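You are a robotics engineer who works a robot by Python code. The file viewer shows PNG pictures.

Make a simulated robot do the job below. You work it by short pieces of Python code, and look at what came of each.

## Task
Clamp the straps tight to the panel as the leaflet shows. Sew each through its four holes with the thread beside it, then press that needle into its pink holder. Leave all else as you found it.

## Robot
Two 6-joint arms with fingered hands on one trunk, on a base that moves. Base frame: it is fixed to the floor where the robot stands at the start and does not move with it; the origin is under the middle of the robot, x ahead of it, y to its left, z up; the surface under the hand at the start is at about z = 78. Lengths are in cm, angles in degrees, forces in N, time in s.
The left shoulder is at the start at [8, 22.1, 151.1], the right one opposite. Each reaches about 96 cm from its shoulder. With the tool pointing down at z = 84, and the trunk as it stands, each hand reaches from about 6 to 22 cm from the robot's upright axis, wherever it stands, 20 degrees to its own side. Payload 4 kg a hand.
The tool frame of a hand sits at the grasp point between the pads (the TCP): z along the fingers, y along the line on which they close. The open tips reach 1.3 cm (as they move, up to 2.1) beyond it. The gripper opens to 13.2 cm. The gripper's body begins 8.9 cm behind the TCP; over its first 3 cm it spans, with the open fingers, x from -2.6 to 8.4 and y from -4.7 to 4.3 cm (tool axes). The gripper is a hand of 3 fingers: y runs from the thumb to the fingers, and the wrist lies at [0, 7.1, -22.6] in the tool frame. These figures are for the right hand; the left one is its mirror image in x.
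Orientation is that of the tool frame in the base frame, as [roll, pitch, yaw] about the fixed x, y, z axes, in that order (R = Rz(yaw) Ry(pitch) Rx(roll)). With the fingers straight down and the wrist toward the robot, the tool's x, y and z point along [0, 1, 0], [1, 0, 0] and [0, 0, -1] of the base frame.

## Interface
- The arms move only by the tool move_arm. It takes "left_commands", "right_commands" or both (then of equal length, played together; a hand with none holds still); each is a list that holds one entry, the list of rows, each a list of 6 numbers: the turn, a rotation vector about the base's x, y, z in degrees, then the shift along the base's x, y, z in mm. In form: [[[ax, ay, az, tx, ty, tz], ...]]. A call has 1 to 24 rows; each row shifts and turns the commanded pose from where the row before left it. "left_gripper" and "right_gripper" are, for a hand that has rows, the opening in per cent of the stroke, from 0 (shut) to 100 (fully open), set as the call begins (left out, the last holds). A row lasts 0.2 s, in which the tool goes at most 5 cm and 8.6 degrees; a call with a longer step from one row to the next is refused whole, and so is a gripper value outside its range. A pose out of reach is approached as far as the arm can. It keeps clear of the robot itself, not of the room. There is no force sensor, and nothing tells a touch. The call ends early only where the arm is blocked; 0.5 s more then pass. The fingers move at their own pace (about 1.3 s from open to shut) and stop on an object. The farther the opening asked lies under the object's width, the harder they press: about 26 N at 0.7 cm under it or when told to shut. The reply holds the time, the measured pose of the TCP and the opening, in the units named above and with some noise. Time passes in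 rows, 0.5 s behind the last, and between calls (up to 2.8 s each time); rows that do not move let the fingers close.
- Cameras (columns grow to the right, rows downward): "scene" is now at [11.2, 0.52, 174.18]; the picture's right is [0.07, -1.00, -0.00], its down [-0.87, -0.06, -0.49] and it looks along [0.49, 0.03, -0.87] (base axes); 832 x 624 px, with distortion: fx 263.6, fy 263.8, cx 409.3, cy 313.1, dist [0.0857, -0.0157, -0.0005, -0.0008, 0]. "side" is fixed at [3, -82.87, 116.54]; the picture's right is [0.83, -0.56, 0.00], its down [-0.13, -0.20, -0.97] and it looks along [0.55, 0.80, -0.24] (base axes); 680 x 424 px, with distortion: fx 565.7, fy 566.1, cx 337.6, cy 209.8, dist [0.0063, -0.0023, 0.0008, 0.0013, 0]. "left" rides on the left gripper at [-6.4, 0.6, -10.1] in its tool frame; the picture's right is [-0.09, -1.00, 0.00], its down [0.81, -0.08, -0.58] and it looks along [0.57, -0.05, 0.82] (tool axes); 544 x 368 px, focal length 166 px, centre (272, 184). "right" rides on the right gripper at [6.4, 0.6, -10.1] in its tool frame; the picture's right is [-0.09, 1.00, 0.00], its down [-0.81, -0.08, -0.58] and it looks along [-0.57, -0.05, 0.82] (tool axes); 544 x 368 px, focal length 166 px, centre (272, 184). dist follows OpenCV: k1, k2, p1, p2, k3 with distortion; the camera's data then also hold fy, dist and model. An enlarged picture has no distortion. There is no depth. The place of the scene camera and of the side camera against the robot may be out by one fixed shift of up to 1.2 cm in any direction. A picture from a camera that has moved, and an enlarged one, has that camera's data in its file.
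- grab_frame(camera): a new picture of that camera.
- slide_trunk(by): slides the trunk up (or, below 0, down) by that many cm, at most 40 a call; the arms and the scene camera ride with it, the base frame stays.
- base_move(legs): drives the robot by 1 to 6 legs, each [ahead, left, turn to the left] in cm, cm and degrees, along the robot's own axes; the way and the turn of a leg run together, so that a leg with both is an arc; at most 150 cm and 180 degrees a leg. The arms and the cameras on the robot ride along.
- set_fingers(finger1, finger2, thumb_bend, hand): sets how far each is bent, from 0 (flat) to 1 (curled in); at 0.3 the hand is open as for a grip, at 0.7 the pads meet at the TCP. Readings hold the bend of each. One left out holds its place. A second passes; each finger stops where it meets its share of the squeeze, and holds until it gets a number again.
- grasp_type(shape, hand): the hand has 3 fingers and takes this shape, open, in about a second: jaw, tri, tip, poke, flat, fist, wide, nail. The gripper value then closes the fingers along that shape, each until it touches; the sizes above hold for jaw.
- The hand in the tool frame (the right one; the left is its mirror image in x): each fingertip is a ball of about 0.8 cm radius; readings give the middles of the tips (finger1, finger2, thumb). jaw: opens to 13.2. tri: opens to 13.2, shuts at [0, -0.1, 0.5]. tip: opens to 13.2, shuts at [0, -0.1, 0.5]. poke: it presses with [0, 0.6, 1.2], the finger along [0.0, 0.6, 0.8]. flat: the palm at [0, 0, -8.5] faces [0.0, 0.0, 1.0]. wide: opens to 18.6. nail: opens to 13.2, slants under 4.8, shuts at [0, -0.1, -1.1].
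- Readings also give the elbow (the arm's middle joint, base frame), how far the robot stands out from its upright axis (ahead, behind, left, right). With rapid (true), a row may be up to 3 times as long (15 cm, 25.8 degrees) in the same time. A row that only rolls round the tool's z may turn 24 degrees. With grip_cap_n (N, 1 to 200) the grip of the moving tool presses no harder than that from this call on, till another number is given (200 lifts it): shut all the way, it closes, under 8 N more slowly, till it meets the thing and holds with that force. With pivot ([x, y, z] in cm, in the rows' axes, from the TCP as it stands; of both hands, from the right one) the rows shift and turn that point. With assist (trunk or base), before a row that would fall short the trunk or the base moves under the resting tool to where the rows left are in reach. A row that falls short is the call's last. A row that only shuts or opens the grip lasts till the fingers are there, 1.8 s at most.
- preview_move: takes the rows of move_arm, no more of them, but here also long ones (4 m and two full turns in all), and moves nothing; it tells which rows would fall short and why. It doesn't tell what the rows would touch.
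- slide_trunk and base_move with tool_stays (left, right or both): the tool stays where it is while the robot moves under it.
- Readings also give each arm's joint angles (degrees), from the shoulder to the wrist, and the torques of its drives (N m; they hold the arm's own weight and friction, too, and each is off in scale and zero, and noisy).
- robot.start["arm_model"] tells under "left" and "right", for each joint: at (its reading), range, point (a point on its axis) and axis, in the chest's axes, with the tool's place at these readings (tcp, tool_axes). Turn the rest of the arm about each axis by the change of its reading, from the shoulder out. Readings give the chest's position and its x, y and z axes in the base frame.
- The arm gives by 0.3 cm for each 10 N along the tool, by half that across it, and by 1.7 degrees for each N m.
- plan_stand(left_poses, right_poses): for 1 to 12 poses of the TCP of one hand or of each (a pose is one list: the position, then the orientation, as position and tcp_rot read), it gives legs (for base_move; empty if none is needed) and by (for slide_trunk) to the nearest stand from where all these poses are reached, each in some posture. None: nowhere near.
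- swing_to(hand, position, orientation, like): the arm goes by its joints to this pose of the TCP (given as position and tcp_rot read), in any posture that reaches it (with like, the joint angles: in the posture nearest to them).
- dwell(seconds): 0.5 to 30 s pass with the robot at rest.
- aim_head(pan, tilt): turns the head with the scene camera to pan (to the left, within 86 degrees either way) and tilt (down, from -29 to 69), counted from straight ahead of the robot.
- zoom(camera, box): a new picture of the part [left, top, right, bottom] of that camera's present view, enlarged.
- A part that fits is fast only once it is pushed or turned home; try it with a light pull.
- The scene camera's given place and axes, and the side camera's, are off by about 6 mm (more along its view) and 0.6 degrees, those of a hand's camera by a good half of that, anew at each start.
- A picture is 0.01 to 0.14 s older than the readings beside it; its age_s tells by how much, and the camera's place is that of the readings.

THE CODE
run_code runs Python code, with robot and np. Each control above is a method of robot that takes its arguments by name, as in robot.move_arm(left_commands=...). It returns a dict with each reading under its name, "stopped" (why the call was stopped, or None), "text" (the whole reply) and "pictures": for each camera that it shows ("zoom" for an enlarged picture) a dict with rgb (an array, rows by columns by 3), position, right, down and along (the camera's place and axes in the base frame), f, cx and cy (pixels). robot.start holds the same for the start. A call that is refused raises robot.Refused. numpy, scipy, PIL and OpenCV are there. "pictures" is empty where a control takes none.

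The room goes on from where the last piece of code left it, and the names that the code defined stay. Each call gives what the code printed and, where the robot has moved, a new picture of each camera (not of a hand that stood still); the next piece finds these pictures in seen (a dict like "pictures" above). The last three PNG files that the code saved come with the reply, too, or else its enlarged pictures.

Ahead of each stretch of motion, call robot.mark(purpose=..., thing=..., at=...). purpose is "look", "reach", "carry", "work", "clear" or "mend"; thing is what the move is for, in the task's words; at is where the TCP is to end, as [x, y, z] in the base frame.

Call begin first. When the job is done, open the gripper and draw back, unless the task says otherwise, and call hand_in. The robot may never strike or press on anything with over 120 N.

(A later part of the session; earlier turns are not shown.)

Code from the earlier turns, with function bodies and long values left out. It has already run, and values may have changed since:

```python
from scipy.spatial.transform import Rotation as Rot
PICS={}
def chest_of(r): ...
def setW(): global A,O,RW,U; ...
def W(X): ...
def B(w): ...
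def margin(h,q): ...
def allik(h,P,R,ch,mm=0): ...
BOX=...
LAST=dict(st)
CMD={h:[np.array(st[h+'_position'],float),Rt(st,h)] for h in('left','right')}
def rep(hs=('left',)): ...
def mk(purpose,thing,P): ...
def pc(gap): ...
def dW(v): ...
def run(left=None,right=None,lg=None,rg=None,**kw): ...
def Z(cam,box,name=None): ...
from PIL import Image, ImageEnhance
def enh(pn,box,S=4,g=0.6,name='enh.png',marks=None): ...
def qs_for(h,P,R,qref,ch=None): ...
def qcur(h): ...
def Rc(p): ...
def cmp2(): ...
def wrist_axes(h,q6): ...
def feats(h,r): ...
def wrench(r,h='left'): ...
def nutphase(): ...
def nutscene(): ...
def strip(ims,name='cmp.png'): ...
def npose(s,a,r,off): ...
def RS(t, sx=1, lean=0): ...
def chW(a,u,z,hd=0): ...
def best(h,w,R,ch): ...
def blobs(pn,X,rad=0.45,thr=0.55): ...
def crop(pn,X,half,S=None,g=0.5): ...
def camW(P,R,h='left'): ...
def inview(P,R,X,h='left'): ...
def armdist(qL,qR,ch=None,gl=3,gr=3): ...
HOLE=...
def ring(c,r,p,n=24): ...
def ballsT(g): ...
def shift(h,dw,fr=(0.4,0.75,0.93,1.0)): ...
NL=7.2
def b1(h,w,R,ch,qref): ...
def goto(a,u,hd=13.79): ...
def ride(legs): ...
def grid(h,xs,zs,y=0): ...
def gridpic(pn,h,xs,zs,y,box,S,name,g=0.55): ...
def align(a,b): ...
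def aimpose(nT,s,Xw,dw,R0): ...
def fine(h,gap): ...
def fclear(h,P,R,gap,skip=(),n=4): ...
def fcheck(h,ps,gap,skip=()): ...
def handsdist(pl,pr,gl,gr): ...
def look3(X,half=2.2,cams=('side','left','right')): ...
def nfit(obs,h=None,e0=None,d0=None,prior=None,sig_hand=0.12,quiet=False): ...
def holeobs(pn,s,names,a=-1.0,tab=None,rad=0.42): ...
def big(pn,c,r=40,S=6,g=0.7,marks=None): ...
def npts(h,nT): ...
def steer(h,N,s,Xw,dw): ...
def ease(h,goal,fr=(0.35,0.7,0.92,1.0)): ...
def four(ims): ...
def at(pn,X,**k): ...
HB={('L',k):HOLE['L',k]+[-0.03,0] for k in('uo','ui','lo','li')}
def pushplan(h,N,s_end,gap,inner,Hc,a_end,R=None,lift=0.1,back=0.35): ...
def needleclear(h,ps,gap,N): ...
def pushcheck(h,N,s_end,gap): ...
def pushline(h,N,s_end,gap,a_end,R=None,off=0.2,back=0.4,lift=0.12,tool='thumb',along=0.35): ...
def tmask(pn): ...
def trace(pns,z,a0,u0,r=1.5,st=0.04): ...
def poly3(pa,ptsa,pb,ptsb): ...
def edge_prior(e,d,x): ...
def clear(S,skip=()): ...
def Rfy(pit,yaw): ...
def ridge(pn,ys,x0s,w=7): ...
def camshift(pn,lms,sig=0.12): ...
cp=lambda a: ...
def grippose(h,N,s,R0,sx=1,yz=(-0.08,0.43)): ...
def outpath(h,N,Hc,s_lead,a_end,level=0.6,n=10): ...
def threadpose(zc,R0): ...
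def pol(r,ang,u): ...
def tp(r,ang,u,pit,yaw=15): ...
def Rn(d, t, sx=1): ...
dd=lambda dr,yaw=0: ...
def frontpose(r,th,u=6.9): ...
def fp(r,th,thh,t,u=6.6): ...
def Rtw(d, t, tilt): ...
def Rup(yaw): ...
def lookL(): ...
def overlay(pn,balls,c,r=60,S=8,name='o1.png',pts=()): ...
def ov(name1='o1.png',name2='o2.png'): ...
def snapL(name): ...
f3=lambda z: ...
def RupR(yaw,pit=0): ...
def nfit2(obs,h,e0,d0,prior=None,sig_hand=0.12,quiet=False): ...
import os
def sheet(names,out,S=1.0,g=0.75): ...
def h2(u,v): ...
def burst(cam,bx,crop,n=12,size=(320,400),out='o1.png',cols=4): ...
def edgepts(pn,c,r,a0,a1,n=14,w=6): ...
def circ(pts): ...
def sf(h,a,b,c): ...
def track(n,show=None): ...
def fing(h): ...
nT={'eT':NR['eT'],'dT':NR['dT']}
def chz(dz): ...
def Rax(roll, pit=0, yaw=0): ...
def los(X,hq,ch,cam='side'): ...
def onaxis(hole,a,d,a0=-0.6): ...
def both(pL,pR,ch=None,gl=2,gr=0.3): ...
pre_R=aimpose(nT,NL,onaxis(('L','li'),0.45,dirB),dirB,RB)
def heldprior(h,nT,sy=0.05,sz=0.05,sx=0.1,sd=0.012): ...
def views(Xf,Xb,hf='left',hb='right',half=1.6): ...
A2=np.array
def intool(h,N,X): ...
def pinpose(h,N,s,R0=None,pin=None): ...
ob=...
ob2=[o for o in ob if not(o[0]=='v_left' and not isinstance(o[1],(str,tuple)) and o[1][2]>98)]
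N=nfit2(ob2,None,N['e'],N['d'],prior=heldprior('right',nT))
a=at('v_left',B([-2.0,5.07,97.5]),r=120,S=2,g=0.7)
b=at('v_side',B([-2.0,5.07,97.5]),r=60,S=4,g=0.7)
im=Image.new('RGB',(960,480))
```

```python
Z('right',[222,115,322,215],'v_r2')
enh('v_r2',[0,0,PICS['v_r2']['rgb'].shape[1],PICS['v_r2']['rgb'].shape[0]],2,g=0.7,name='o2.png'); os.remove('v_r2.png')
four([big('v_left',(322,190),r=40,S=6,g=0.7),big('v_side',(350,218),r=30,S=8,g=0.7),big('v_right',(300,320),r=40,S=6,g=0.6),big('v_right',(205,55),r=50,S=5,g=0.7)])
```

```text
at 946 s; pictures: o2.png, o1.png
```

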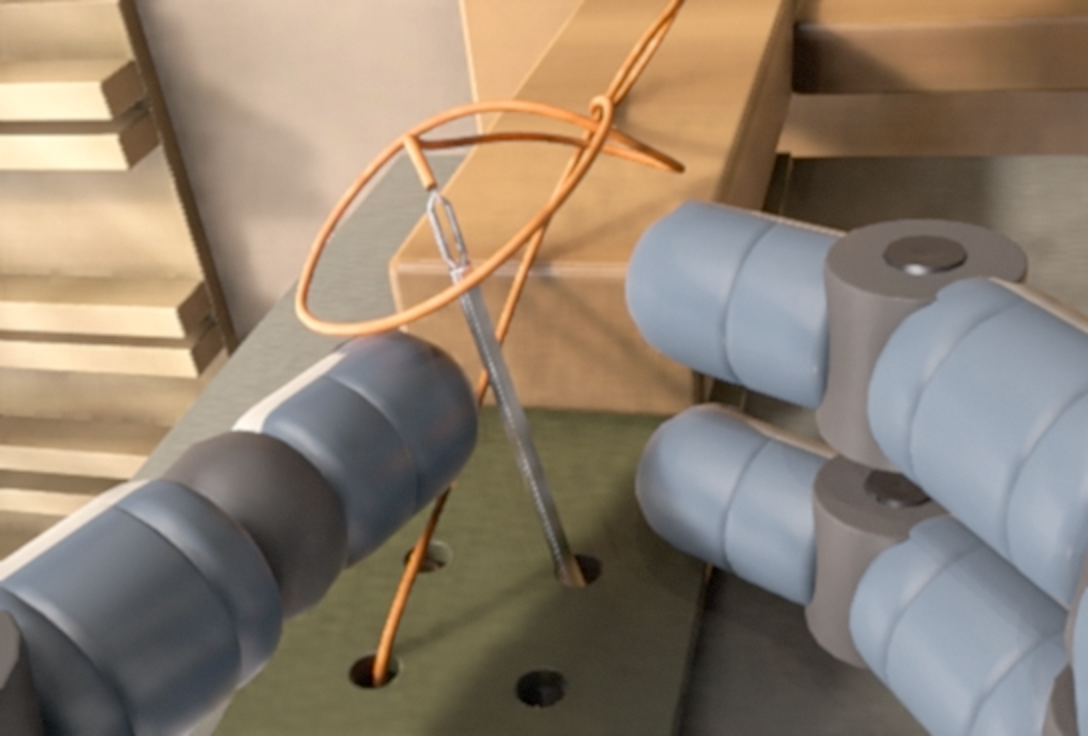

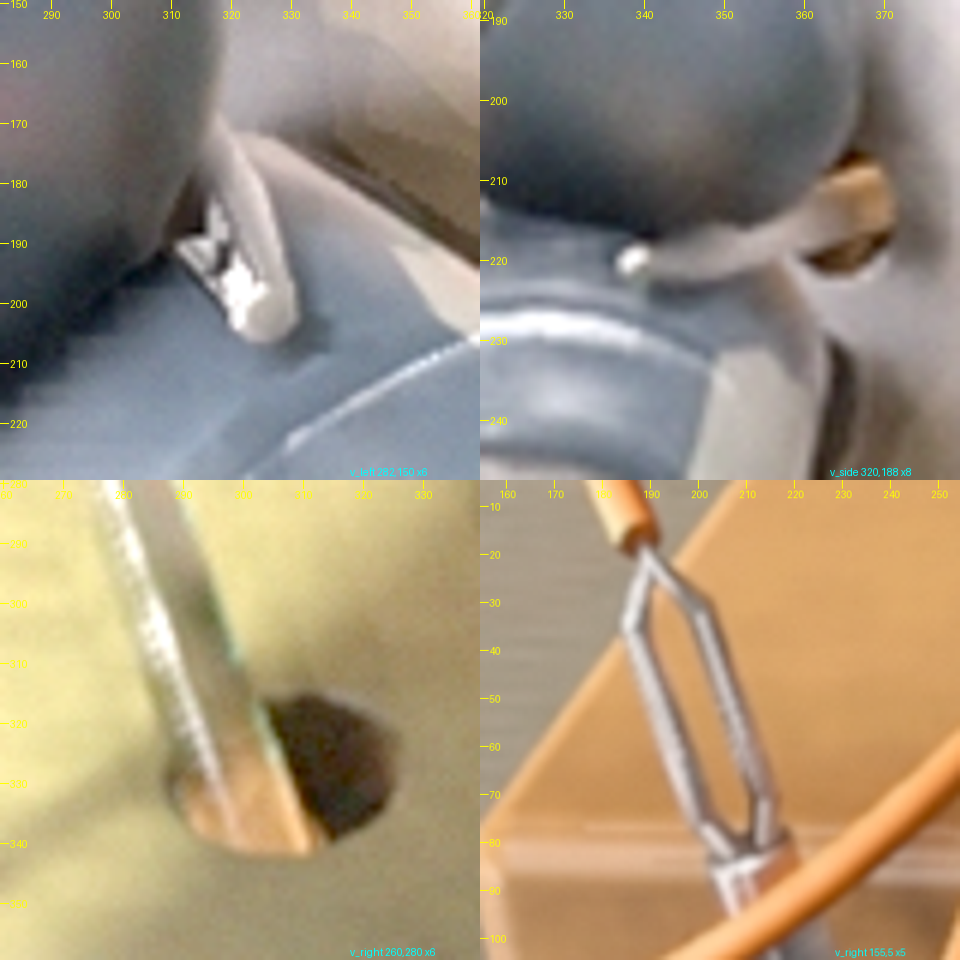

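```python
ob=[('v_left','tip',A2((326,202)),0.7),('v_left',np.r_[-1,HOLE['L','ui']],A2((213.3,37.3)),0.8),
    ('v_side',np.r_[-1,HOLE['L','li']],A2((365,214.3)),0.5),('v_side','tip',A2((337.5,220.3)),0.6),('v_side','on',A2((366,212.8)),0.6),
    ('v_right','eye',A2((189.3,19)),0.7),('v_right','sh',A2((210.5,81)),0.7),('v_right','on',A2((299.5,325)),0.7),('v_right',np.r_[-0.2,HB['L','li']],A2((306.5,328.3)),0.7)]
ob+=[('v_r2',np.r_[-0.2,HB['L',k]],h2(*p),0.7) for k,p in(('ui',(541,688)),('uo',(373,671)),('li',(577,570)))]
N=nfit2(ob,['right','left'],N['e'],N['d'])
for a in(-0.2,-0.6,-1.0): 
    s=(a-W(N['e'])[0])/(N['d']@A); print(a,W(N['e']+s*N['d']))
```

```text
eye [ 4.21  5.98 97.23] tip [-2.84  4.56 97.51] dir [-0.979, -0.198, 0.039] 
  offs L [-0.08  0.07  0.07] R [ 0.02 -0.06 -0.06] 
  res [ 1.  -0.4 -1.3  0.5 -1.5 -1.4  1.3  1.1  0.5  0.3 -0.2  1.  -0.1 -3.9  2.  -0.6 -1.4  0.3  0.1 -0.7  1.7 -0.2]
   right tool: eye [ 2.31 -0.97  0.58] tip [-4.75  0.42  0.34] | at x=-1.2,0,1.2 (y,z): [[-0.28, 0.46], [-0.51, 0.5], [-0.75, 0.54]] s0 2.35 sd [0.04 0.01 0.08]
   left tool: eye [-0.15  0.74  6.8 ] tip [-1.   -0.4  -0.26] | at x=-1.2,0,1.2 (y,z): [[-0.67, -1.95], [0.94, 8.04], [2.55, 18.03]] s0 -1.27 sd [0.13 0.04 0.08]
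-0.2 [-0.2   5.09 97.41]
-0.6 [-0.6   5.01 97.42]
-1.0 [-1.    4.93 97.44]
at 946 s; pictures: none, as the robot has not moved
```

```python
g=grippose('right',N,1.25,CMD['right'][1],sx=-1,yz=(-0.12,0.43))
pR=ease('right',g,(0.2,0.5,0.8,0.95,1.0)); print(W(g[0]),needleclear('right',pR,1.6,N)); fcheck('right',pR,1.6)
mk('mend','left needle',g[0]); run(right=pR); rep(('right',)); fing('left')
views([-2.0,5.1,97.6],[2.6,5.6,97.4],half=2.4)
```

```text
[ 3.04  5.36 97.8 ] [(0.22, 'thumb'), (0.35, 'thumb'), (0.47, 'thumb'), (0.53, 'thumb'), (0.55, 'thumb')]
  fine right [(0.3, 'pan', 'hub', 0), (0.5, 'gL', 'fing', 0), (0.7, 'sL', 'fing', 0), (1.6, 'postL', 'fing', 1), (2.2, 'redL', 'fing', 0)]
right t 947.5 W [ 3.08  5.37 97.63] meas-cmd [ 0.04  0.01 -0.17] [0.  0.1 0.3] gap 1.51 q [-14.  40.  54.  56. -92.  96.]
left t 947.5 [[-1.21, 0.47, 0.45], [1.21, 0.28, 0.64], [0.05, -0.24, 0.43]] D 0.61
at 948 s; pictures: scene, right, side, o1.png
```

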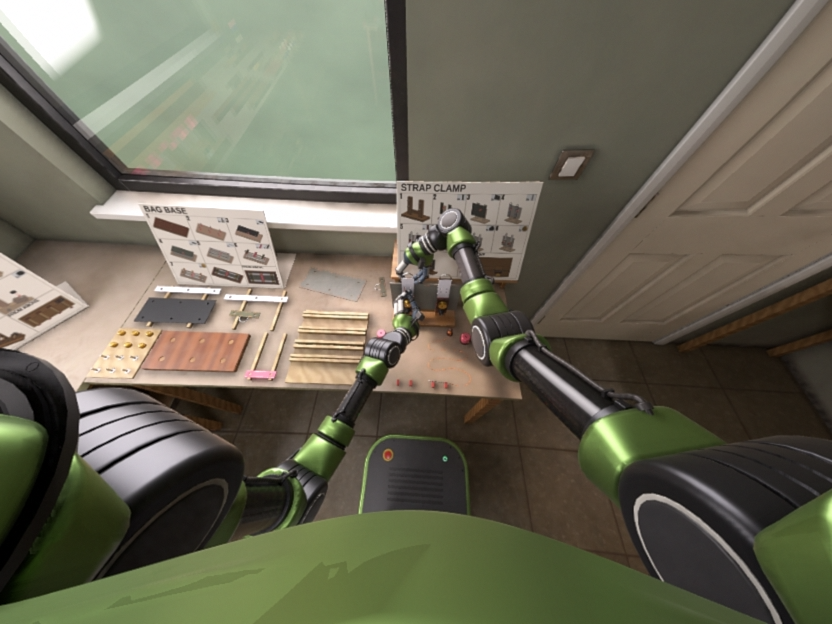

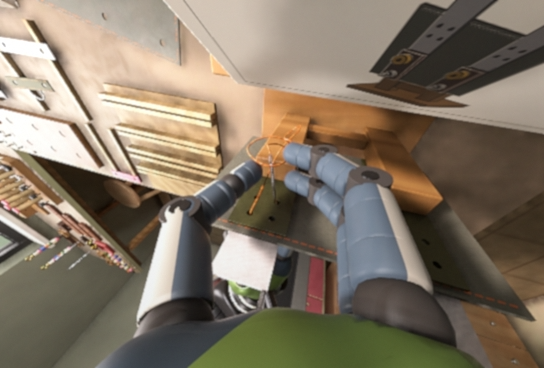

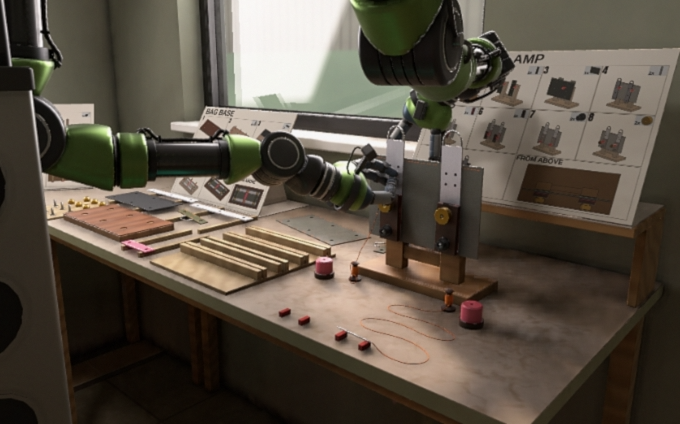

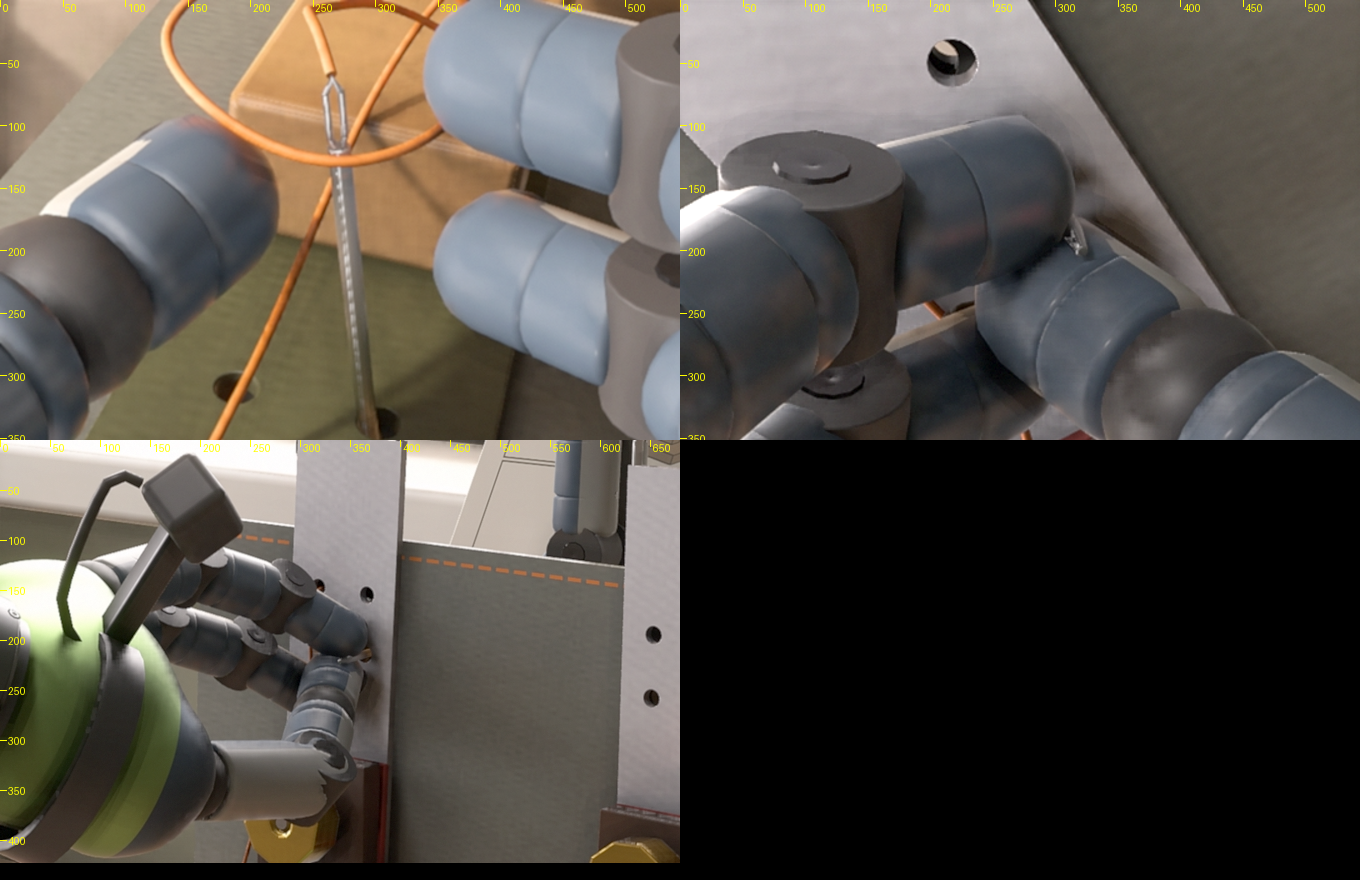

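```python
PICS['old_r']=PICS['v_r2']
Z('right',[222,130,322,230],'v_r2'); os.remove('v_r2.png')
H,Wd=PICS['v_r2']['rgb'].shape[:2]; enh('v_r2',[0,0,Wd,H],2,g=0.7,name='o2.png')
four([big('v_right',(268,95),r=40,S=6,g=0.7),big('v_right',(298,328),r=40,S=6,g=0.6)])
```

```text
at 948 s; pictures: o2.png, o1.png
```

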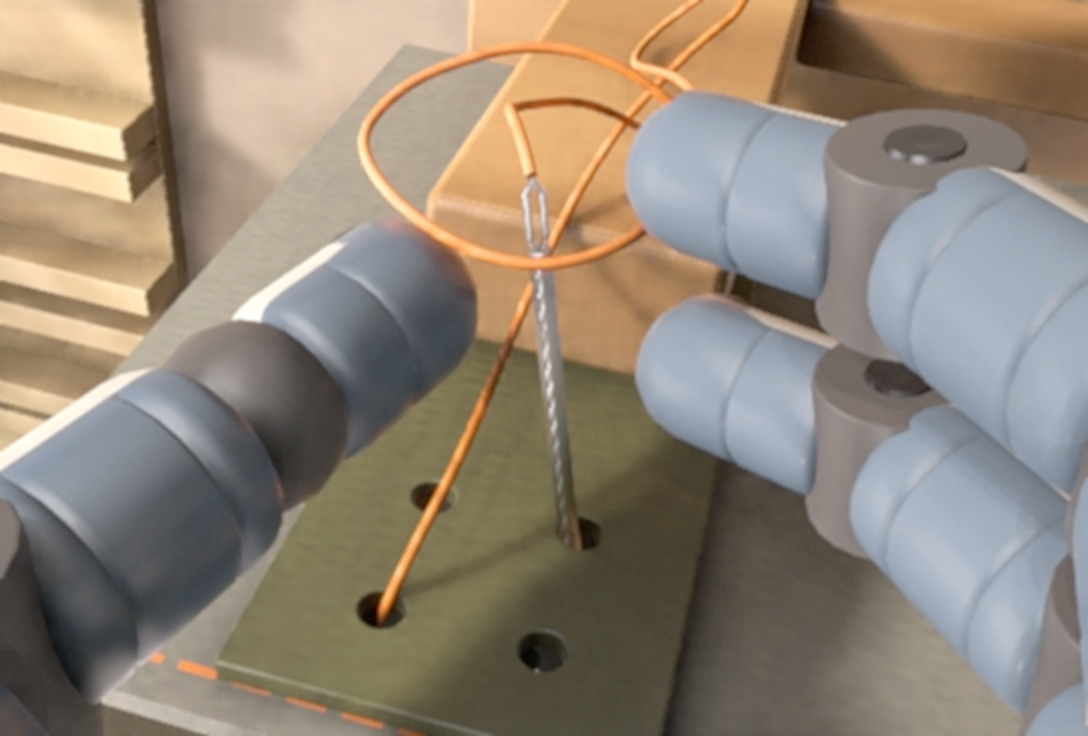

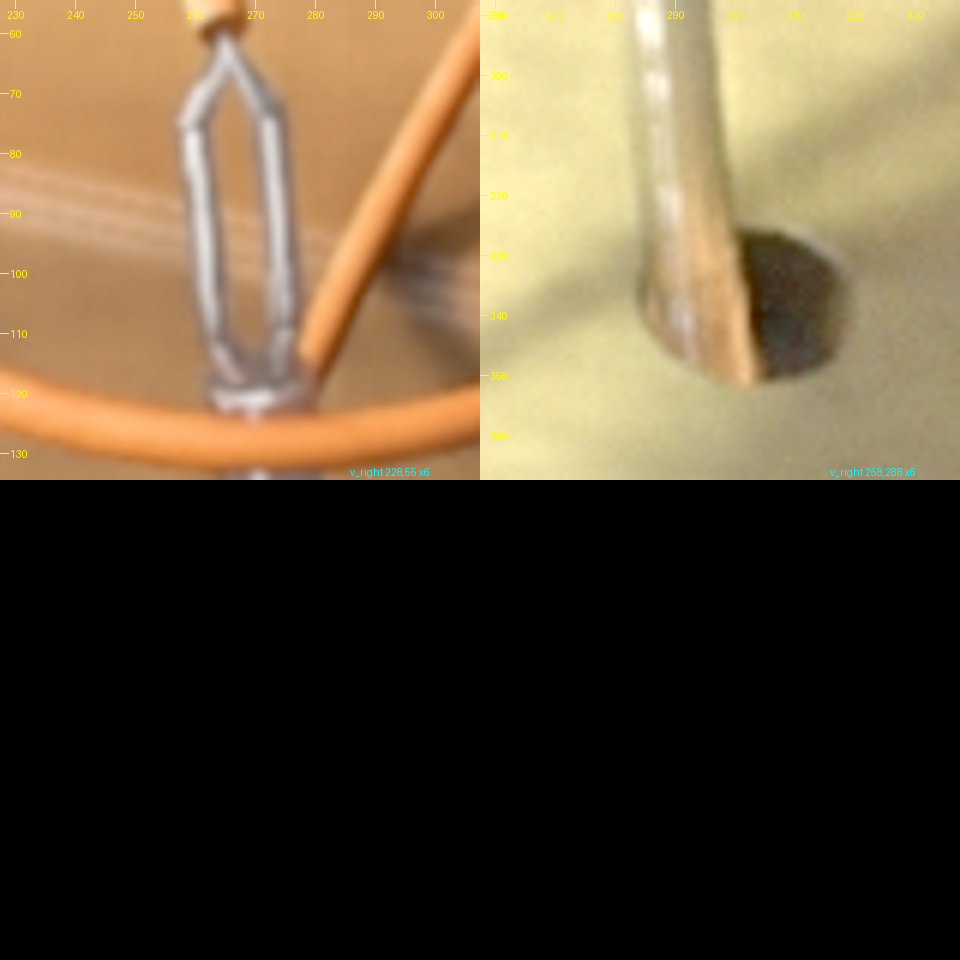

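```python
PICS['keepS']=PICS['v_side']
ob=[('v_left','tip',A2((321,201.5)),1.5),('v_left',np.r_[-1,HOLE['L','ui']],A2((217.3,49.3)),1.5),
    ('v_side',np.r_[-1,HOLE['L','li']],A2((365,214.3)),0.5),('v_side','tip',A2((337.5,220.3)),0.6),('v_side','on',A2((366,212.8)),0.6),
    ('v_right','eye',A2((265.3,59.5)),0.7),('v_right','sh',A2((270.3,119)),0.7),('v_right','on',A2((293.3,335)),0.7),('v_right',np.r_[-0.2,HB['L','li']],A2((302,338.3)),0.7)]
ob+=[('v_r2',np.r_[-0.2,HB['L',k]],h2(*p),0.7) for k,p in(('ui',(542,650)),('uo',(382,609)),('lo',(433,496)))]
N=nfit2(ob,['right'],N['e'],N['d'])
```

```text
eye [ 4.16  6.   97.18] tip [-2.88  4.55 97.55] dir [-0.978, -0.201, 0.052] 
  offs L [0.02 0.08 0.03] R [-0.1   0.08  0.02] 
  res [ 0.3 -0.4 -0.4  0.5 -1.1 -0.6  0.7 -0.   0.5 -0.2  2.6  0.6 -2.6 -1.3  1.5 -0.7 -0.7  1.1 -1.  -0.2  0.5 -0.1]
   right tool: eye [ 1.27 -0.16  0.49] tip [-5.93 -0.19  0.42] | at x=-1.2,0,1.2 (y,z): [[-0.17, 0.47], [-0.16, 0.48], [-0.16, 0.49]] s0 1.27 sd [0.05 0.01 0.09]
at 948 s; pictures: none, as the robot has not moved
```

```python
run(right=[tuple(CMD['right'])],rg=0,grip_cap_n=5); fing('right'); fing('left')
views([-2.0,5.1,97.6],[2.6,5.6,97.4],half=2.4)
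```

```text
right t 948.7 [[1.17, 0.71, 0.59], [-1.27, 0.55, 0.51], [0.0, -1.06, 0.53]] D 1.69
left t 948.7 [[-1.21, 0.47, 0.45], [1.21, 0.28, 0.64], [0.05, -0.24, 0.43]] D 0.61
at 950 s; pictures: scene, right, side, o1.png
```

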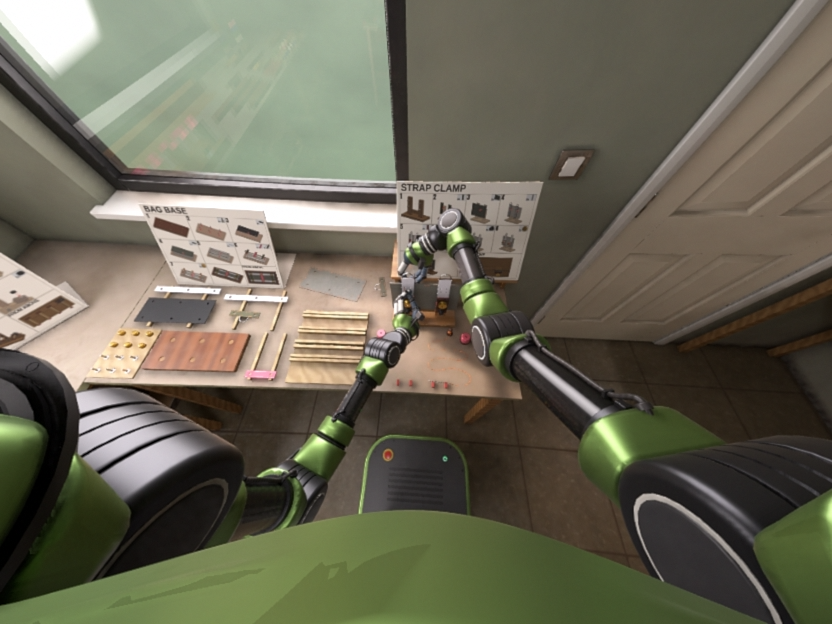

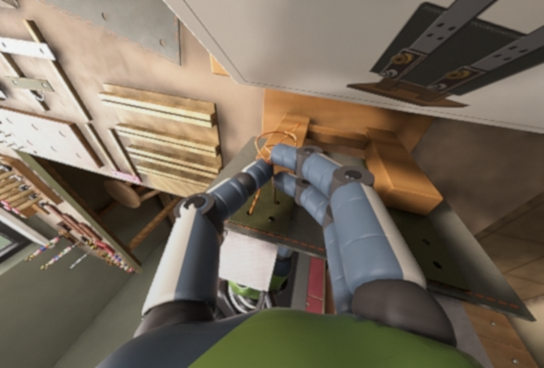

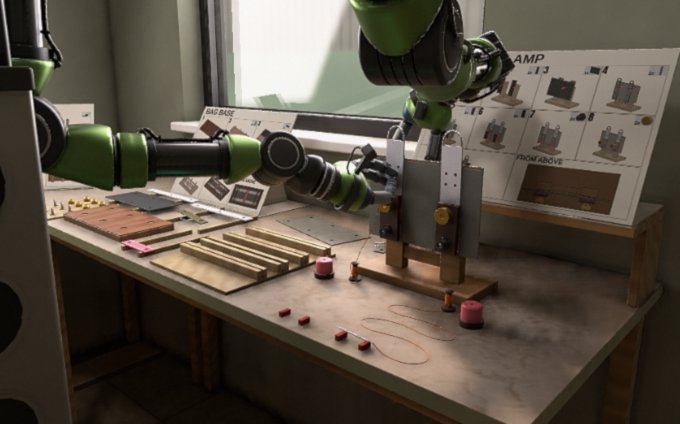

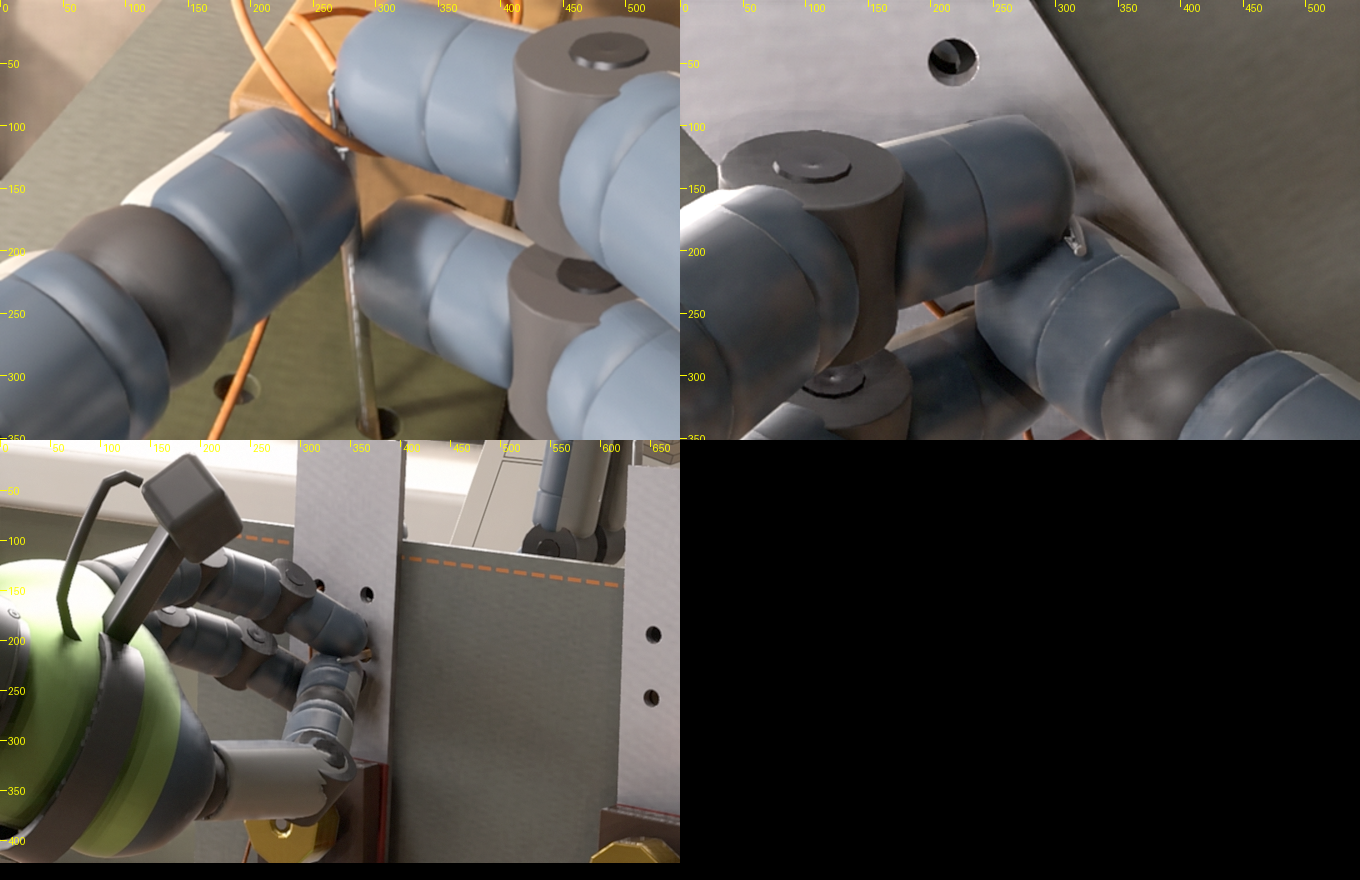

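```python
P0,R0=CMD['left']
pL=[(P0,R0),(P0,R0)]+[(P0+dW([-2.6,0,0.1])*f,R0) for f in(0.2,0.55,0.85,1.0)]
mk('clear','left needle',pL[-1][0]); run(left=pL,lg=pc(1.6)); fing('right'); fing('left')
views([-2.0,5.1,97.6],[2.6,5.6,97.4],half=2.4)
ch=chest_of(LAST)
for t in(45,60,75):
    for ln in(0,-4):
        R=RS(t,1,ln); P=B([-3.1,5.05,97.45])-R@[0,-0.12,0.43]; qR=qs_for('right',B([1.9,4.8,97.8]),pre_R[1],qcur('right'))
        s=allik('left',P,R,ch); print(t,ln,[(round(float(margin('left',q))),q.round().astype(int).tolist(),armdist(q,qR,ch,1.6,0)) for q in s],handsdist((P,R),(B([1.9,4.8,97.8]),pre_R[1]),1.6,0),fclear('left',P,R,1.6))
```

```text
right t 952.1 [[1.17, 0.71, 0.59], [-1.27, 0.55, 0.51], [-0.04, -0.82, 0.5]] D 1.45
left t 952.1 [[-1.21, 1.67, 0.45], [1.17, 1.56, 0.55], [0.02, -1.72, 0.39]] D 3.33
45 0 [(8, [-7, 21, 87, 5, -107, -81], (np.float64(1.0), 'tip', 'tip'))] (np.float64(0.9), 'fing', 'hub') [(-0.4, 'sL', 'hub'), (-0.1, 'pan', 'hub'), (0.2, 'gL', 'hub'), (1.4, 'redL', 'thumb')]
45 -4 [(10, [-7, 18, 90, 5, -105, -79], (np.float64(1.1), 'tip', 'tip'))] (np.float64(1.0), 'fing', 'hub') [(-0.3, 'sL', 'hub'), (0.0, 'pan', 'hub'), (0.4, 'gL', 'hub'), (1.4, 'redL', 'thumb')]
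60 0 [(14, [-1, 19, 83, 20, -101, -85], (np.float64(1.2), 'tip', 'tip')), (4, [-1, 19, 83, -160, 101, 95], (np.float64(1.2), 'tip', 'tip'))] (np.float64(1.1), 'fing', 'hub') [(-0.4, 'sL', 'hub'), (-0.0, 'pan', 'hub'), (0.3, 'gL', 'hub'), (1.1, 'redL', 'thumb')]
60 -4 [(16, [-1, 17, 86, 20, -99, -82], (np.float64(1.3), 'tip', 'tip')), (4, [-1, 17, 86, -160, 99, 98], (np.float64(1.3), 'tip', 'tip'))] (np.float64(1.1), 'fing', 'hub') [(-0.3, 'sL', 'hub'), (0.0, 'pan', 'hub'), (0.3, 'gL', 'hub'), (1.1, 'redL', 'thumb')]
75 0 [(20, [3, 19, 75, 35, -95, -90], (np.float64(1.5), 'tip', 'tip')), (19, [3, 19, 75, -145, 95, 90], (np.float64(1.5), 'tip', 'tip'))] (np.float64(1.4), 'fing', 'hub') [(-0.4, 'sL', 'hub'), (-0.1, 'pan', 'hub'), (0.3, 'gL', 'hub'), (0.4, 'redL', 'thumb')]
75 -4 [(22, [3, 16, 79, 35, -93, -87], (np.float64(1.5), 'tip', 'tip')), (19, [3, 16, 79, -145, 93, 93], (np.float64(1.5), 'tip', 'tip'))] (np.float64(1.4), 'fing', 'hub') [(-0.3, 'sL', 'hub'), (0.0, 'pan', 'hub'), (0.3, 'gL', 'hub'), (0.5, 'redL', 'thumb')]
at 953 s; pictures: scene, left, side, o1.png
```

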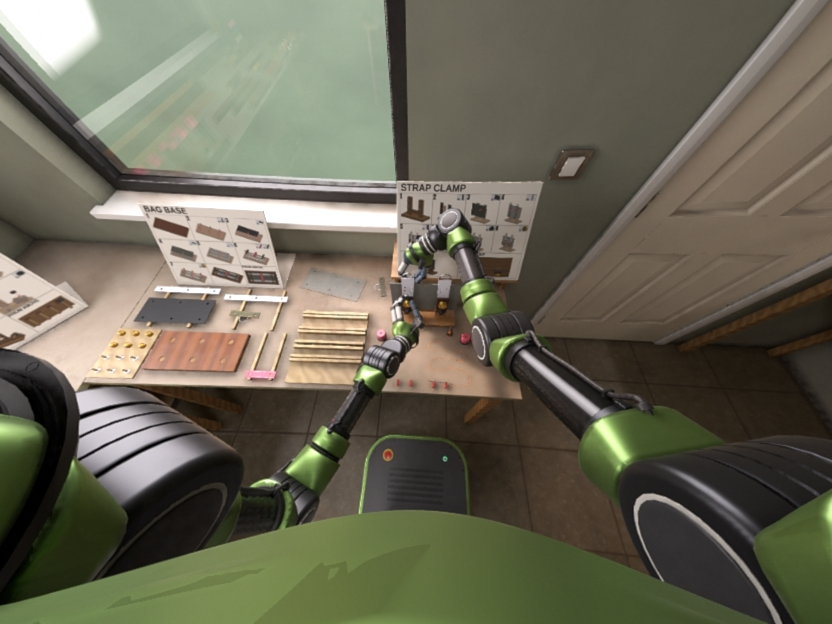

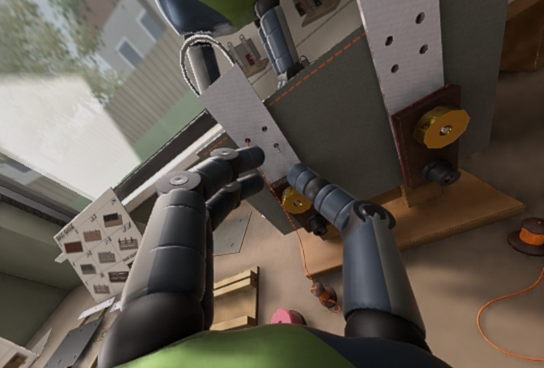

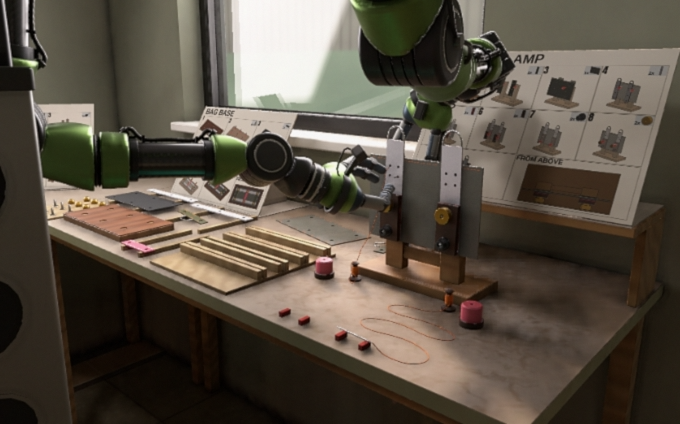

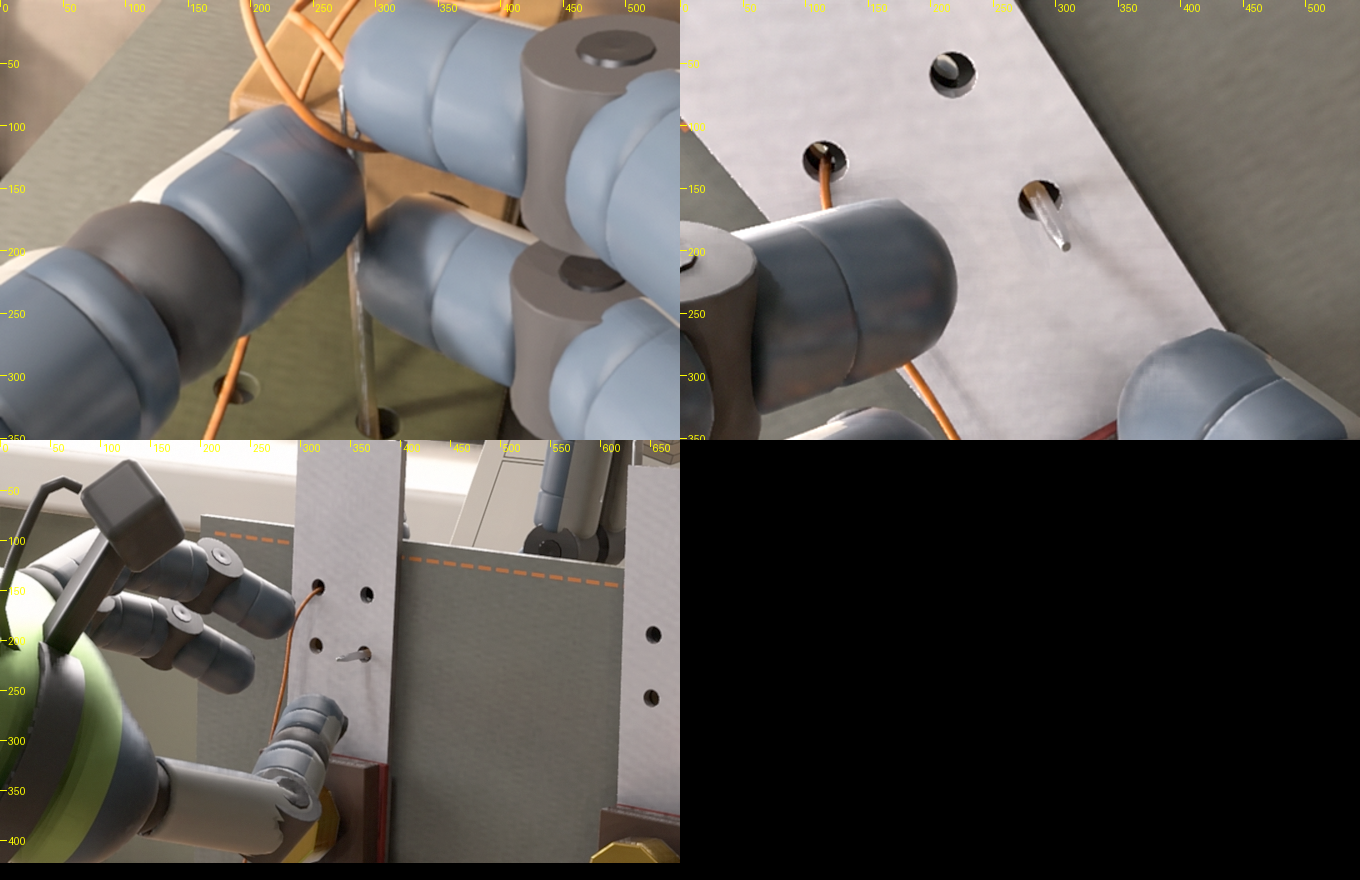

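```python
four([big('v_left',(298,178),r=40,S=6,g=0.7),big('v_side',(352,216),r=30,S=8,g=0.7),big('v_right',(298,328),r=40,S=6,g=0.6),big('v_right',(285,100),r=60,S=4,g=0.7)])
print(BOX['sL'],BOX['sR'],BOX['gR'])
```

```text
((-1.1, -0.6), (3.7, 7.9), (85.8, 106.9)) ((-1.1, -0.6), (-7.9, -3.7), (85.8, 106.9)) ((-0.5, -0.2), (-7.95, -4.05), (85.8, 100.5))
at 953 s; pictures: o1.png
```

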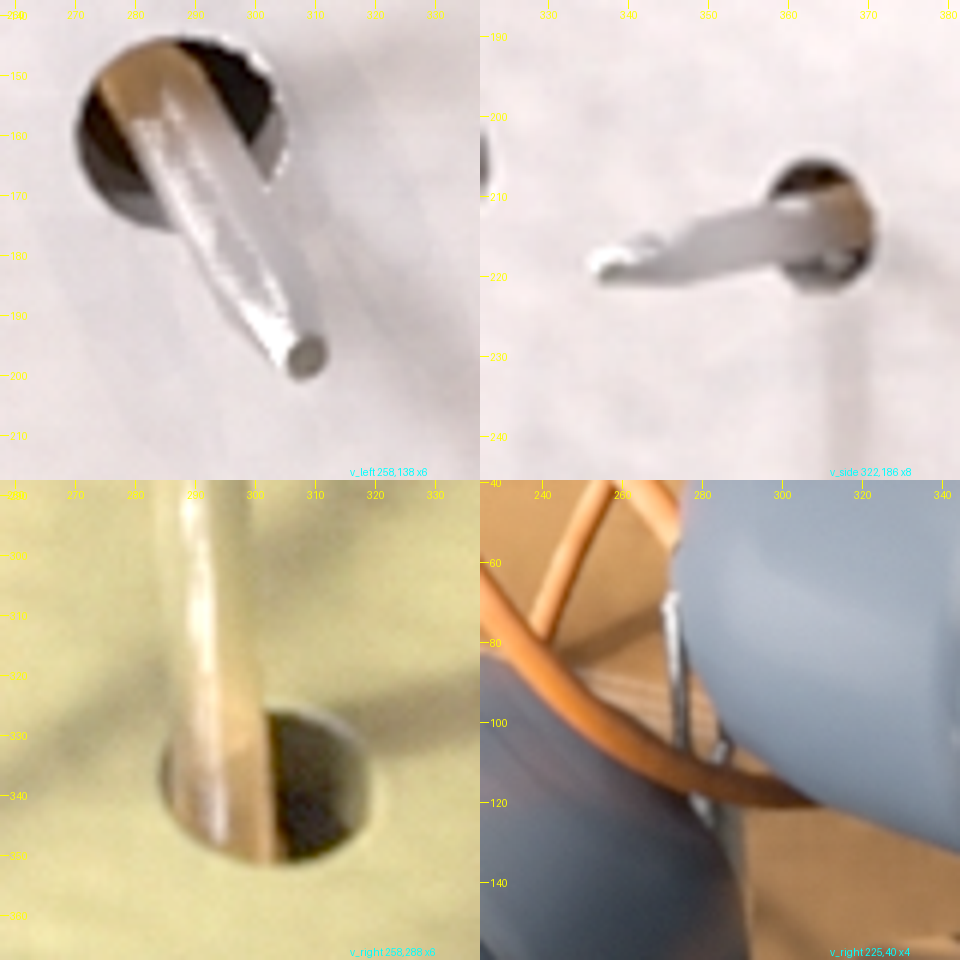

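```python
ob=[('v_left','tip',A2((308.4,196.7)),0.5),('v_left','on',A2((289,160)),0.7),('v_left',np.r_[-1,HOLE['L','li']],A2((287.8,159.5)),0.6),
    ('v_side',np.r_[-1,HOLE['L','li']],A2((364,213.7)),0.5),('v_side','tip',A2((336,219.2)),0.6),('v_side','on',A2((360,214)),0.6),
    ('v_right','eye',A2((277,57)),2.5),('v_right','on',A2((279.5,105)),0.8),('v_right','on',A2((294.6,335)),0.7),('v_right','on',A2((292,295)),0.7),('v_right',np.r_[-0.2,HB['L','li']],A2((302,338.5)),0.7)]
ob+=holeobs('v_left','L',['ui'])+holeobs('v_side','L',['ui','lo'])
N=nfit2(ob,['right'],N['e'],N['d']); nT={'eT':N['eT'],'dT':N['dT']}
def nearest(h,P,R,gap,side,sgn=1):
    """least clearance of the fingers (with hubs) to strap / panel on one side; side=-1 front, +1 back"""
    X,r,t=fine(h,gap); Xw=W(P+X@R.T); u=Xw[:,1]*sgn; z=Xw[:,2]; r=np.where(A2(t)=='hub',0.35,np.where(r==0.85,0.8,r))
    onS=(u>3.85-0.5*r)&(u<7.85+0.5*r)&(z<(106.9 if side<0 else 100.5)+0.5*r); onP=(np.abs(u)<10.1+0.5*r)&(z<100.9+0.5*r)
    face=np.where(onS,-1.0 if side<0 else -0.2,np.where(onP,-0.8 if side<0 else -0.45,-side*9))
    d=(Xw[:,0]-face)*side-r; i=d.argmin(); return round(float(d[i]),2),t[i]
def ndir(yaw,tilt,s=-1): y,t=np.radians(yaw),np.radians(tilt); return A2([s*np.cos(y)*np.cos(t),np.sin(y)*np.cos(t),np.sin(t)])
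def recv(h,X,d,t,zt=0,yt=0,sx=1):
    """3-point pose with the thumb at X on the line d (both in W); tool x ~ +a*sx; zt, yt: hand turned about its y, z"""
    dd_=A2(d,float)*np.sign(d[0]); R=RW@Rn(dd_,t,sx)@Rot.from_euler('yz',[zt,yt],degrees=True).as_matrix(); return B(X)-R@[0,-0.12,0.43],R
Hc=A2([-0.6,5.03,97.43])
for yaw in(0,-4,-7):
  for tilt in(-3,0,3):
    d=ndir(yaw,tilt); 
    for p in np.arange(2.8,4.0,0.02):
        tip=Hc+d*(p+0.4); pr=aimpose(nT,NL,tip,d,CMD['right'][1])
        if nearest('right',*pr,-0.3,1)[0]<0.0: break
    res=[]
    for zt,yt in((0,0),(0,6),(0,-6),(3,6),(-3,6)):
        for s2 in np.arange(1.8,0.5,-0.02):
            pl=recv('left',tip-d*s2,d,60,zt,yt)
            if min(nearest('left',*pl,g,-1)[0] for g in(-0.3,1.0))>0.02: break
        fo=pl[0]+pl[1]@[-1.2,0.6,0.5]; res.append((round(s2,2),round(float((B(tip)-fo)@dW(d)),2)))
    print(yaw,tilt,'p',round(p,2),nearest('right',*pr,-0.3,1)[1],res)
```

```text
eye [ 4.27  5.85 97.14] tip [-2.81  4.63 97.56] dir [-0.984, -0.169, 0.058] 
  offs L [0.05 0.04 0.03] R [-0.04  0.07  0.06] 
  res [ 0.9 -0.1 -0.4 -1.  -0.4 -0.5  0.1  0.7 -0.2 -0.   0.3  0.1  1.1 -1.4 -1.   1.2 -0.1  0.1  0.4 -0.6  0.4  0.4 -0.3]
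   right tool: eye [ 1.31 -0.03  0.51] tip [-5.89 -0.29  0.46] | at x=-1.2,0,1.2 (y,z): [[-0.12, 0.49], [-0.08, 0.5], [-0.03, 0.51]] s0 1.31 sd [0.07 0.01 0.13]
0 -3 p 2.96 hub [(np.float64(0.74), -0.46), (np.float64(0.96), -0.31), (np.float64(0.52), -0.6), (np.float64(1.04), -0.22), (np.float64(0.9), -0.37)]
0 0 p 3.12 hub [(np.float64(0.78), -0.42), (np.float64(1.0), -0.27), (np.float64(0.52), -0.6), (np.float64(1.06), -0.2), (np.float64(0.92), -0.35)]
0 3 p 3.12 fing [(np.float64(0.52), -0.68), (np.float64(0.86), -0.41), (np.float64(0.52), -0.6), (np.float64(0.94), -0.32), (np.float64(0.58), -0.69)]
-4 -3 p 3.2 fing [(np.float64(0.96), -0.24), (np.float64(1.2), -0.07), (np.float64(0.64), -0.48), (np.float64(1.26), -0.0), (np.float64(1.14), -0.13)]
-4 0 p 3.18 fing [(np.float64(0.78), -0.42), (np.float64(1.04), -0.23), (np.float64(0.52), -0.6), (np.float64(1.1), -0.16), (np.float64(0.98), -0.29)]
-4 3 p 3.16 fing [(np.float64(0.58), -0.62), (np.float64(0.9), -0.37), (np.float64(0.52), -0.6), (np.float64(0.96), -0.3), (np.float64(0.82), -0.45)]
-7 -3 p 3.22 fing [(np.float64(0.94), -0.26), (np.float64(1.2), -0.07), (np.float64(0.62), -0.5), (np.float64(1.24), -0.02), (np.float64(1.14), -0.13)]
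-7 0 p 3.22 fing [(np.float64(0.78), -0.42), (np.float64(1.08), -0.19), (np.float64(0.52), -0.6), (np.float64(1.12), -0.14), (np.float64(1.02), -0.25)]
-7 3 p 3.2 fing [(np.float64(0.58), -0.62), (np.float64(0.9), -0.37), (np.float64(0.52), -0.6), (np.float64(0.96), -0.3), (np.float64(0.86), -0.41)]
at 953 s; pictures: none, as the robot has not moved
```

```python
def ringclear(h,P,R,gap):
    X,r,t=fine(h,gap); Xw=W(P+X@R.T); out=9,None
    for uc in(5.85,-5.85):
        an=np.linspace(0,np.pi,15); pts=np.r_[np.c_[np.full(15,-0.9),uc+1.75*np.cos(an),105.15+1.75*np.sin(an)],[[-0.9,uc+du,z] for du in np.linspace(-1.9,1.9,7) for z in(101.5,102.5,103.5,104.3)]]
        D=np.linalg.norm(Xw[:,None]-pts[None],axis=2)-r[:,None]-0.15; i=D.min(1).argmin()
        if D.min()<out[0]: out=round(float(D.min()),2),t[i]
    return out
for yaw,tilt in((-5,-3),(-5,-5),(-5,-7),(-7,-5)):
    d=ndir(yaw,tilt); 
    for p in np.arange(2.8,4.0,0.02):
        tip=Hc+d*(p+0.4); pr=aimpose(nT,NL,tip,d,CMD['right'][1])
        if nearest('right',*pr,-0.3,1)[0]<0.0: break
    print(yaw,tilt,'p',round(p,2),nearest('right',*pr,-0.3,1),ringclear('right',*pr,-0.3),ringclear('right',*pr,1.6))
    for t in(50,60,70):
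        res=[]
        for zt,yt in((0,0),(0,4),(0,8),(2,6)):
            for s2 in np.arange(1.8,0.5,-0.02):
                pl=recv('left',tip-d*s2,d,t,zt,yt)
                if min(nearest('left',*pl,g,-1)[0] for g in(-0.3,1.0))>0.02: break
            fo=pl[0]+pl[1]@[-1.2,0.6,0.5]; res.append((round(float(s2),2),round(float((B(tip)-fo)@dW(d)),2),nearest('left',*pl,1.0,-1)[1]))
        print('    ',t,res,handsdist(pl,pr,1.6,1.6),[c for c in fclear('left',*pl,1.6,n=8) if c[1] in('redL','nutL')])
```

```text
-5 -3 p 3.2 (-0.01, 'fing') (0.47, 'palm') (0.47, 'palm')
     50 [(0.9, -0.3, 'hub'), (1.08, -0.17, 'hub'), (1.22, -0.07, 'hub'), (1.18, -0.09, 'hub')] (np.float64(1.4), 'fing', 'hub') [(1.1, 'redL', 'thumb'), (1.4, 'nutL', 'thumb')]
     60 [(0.94, -0.26, 'hub'), (1.12, -0.13, 'hub'), (1.26, -0.03, 'hub'), (1.24, -0.03, 'hub')] (np.float64(1.5), 'fing', 'hub') [(0.9, 'redL', 'thumb'), (1.2, 'nutL', 'thumb')]
     70 [(0.98, -0.22, 'hub'), (1.14, -0.11, 'hub'), (1.28, -0.01, 'fing'), (1.26, -0.01, 'fing')] (np.float64(1.5), 'hub', 'thumb') [(0.3, 'redL', 'thumb'), (0.8, 'nutL', 'thumb')]
-5 -5 p 3.2 (-0.01, 'fing') (0.25, 'thumb') (0.25, 'thumb')
     50 [(0.98, -0.22, 'hub'), (1.16, -0.09, 'hub'), (1.28, -0.01, 'fing'), (1.24, -0.03, 'fing')] (np.float64(1.3), 'fing', 'hub') [(1.0, 'redL', 'thumb'), (1.3, 'nutL', 'thumb')]
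     60 [(1.04, -0.16, 'hub'), (1.2, -0.05, 'hub'), (1.3, 0.01, 'fing'), (1.26, -0.01, 'fing')] (np.float64(1.5), 'fing', 'hub') [(0.8, 'redL', 'thumb'), (1.1, 'nutL', 'thumb')]
     70 [(1.08, -0.12, 'hub'), (1.24, -0.01, 'hub'), (1.32, 0.03, 'fing'), (1.28, 0.01, 'fing')] (np.float64(1.5), 'hub', 'thumb') [(0.2, 'redL', 'thumb'), (0.8, 'nutL', 'thumb')]
-5 -7 p 3.12 (-0.02, 'hub') (0.01, 'thumb') (-0.0, 'thumb')
     50 [(0.98, -0.22, 'hub'), (1.14, -0.11, 'fing'), (1.22, -0.07, 'fing'), (1.18, -0.09, 'fing')] (np.float64(1.4), 'fing', 'hub') [(0.9, 'redL', 'thumb'), (1.2, 'nutL', 'thumb')]
     60 [(1.04, -0.16, 'hub'), (1.18, -0.07, 'fing'), (1.24, -0.05, 'fing'), (1.2, -0.07, 'fing')] (np.float64(1.6), 'fing', 'hub') [(0.7, 'redL', 'thumb'), (1.0, 'nutL', 'thumb')]
     70 [(1.08, -0.12, 'hub'), (1.2, -0.05, 'fing'), (1.26, -0.03, 'fing'), (1.22, -0.05, 'fing')] (np.float64(1.5), 'hub', 'thumb') [(0.1, 'redL', 'thumb'), (0.7, 'nutL', 'thumb')]
-7 -5 p 3.24 (-0.02, 'fing') (0.18, 'thumb') (0.14, 'thumb')
     50 [(0.98, -0.22, 'hub'), (1.16, -0.09, 'hub'), (1.28, -0.01, 'fing'), (1.26, -0.01, 'fing')] (np.float64(1.3), 'fing', 'hub') [(1.0, 'redL', 'thumb'), (1.3, 'nutL', 'thumb')]
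     60 [(1.06, -0.14, 'hub'), (1.22, -0.03, 'hub'), (1.32, 0.03, 'fing'), (1.28, 0.01, 'fing')] (np.float64(1.5), 'fing', 'hub') [(0.8, 'redL', 'thumb'), (1.1, 'nutL', 'thumb')]
     70 [(1.12, -0.08, 'hub'), (1.28, 0.03, 'fing'), (1.34, 0.05, 'fing'), (1.3, 0.03, 'fing')] (np.float64(1.5), 'hub', 'thumb') [(0.3, 'redL', 'thumb'), (0.8, 'nutL', 'thumb')]
at 953 s; pictures: none, as the robot has not moved
```

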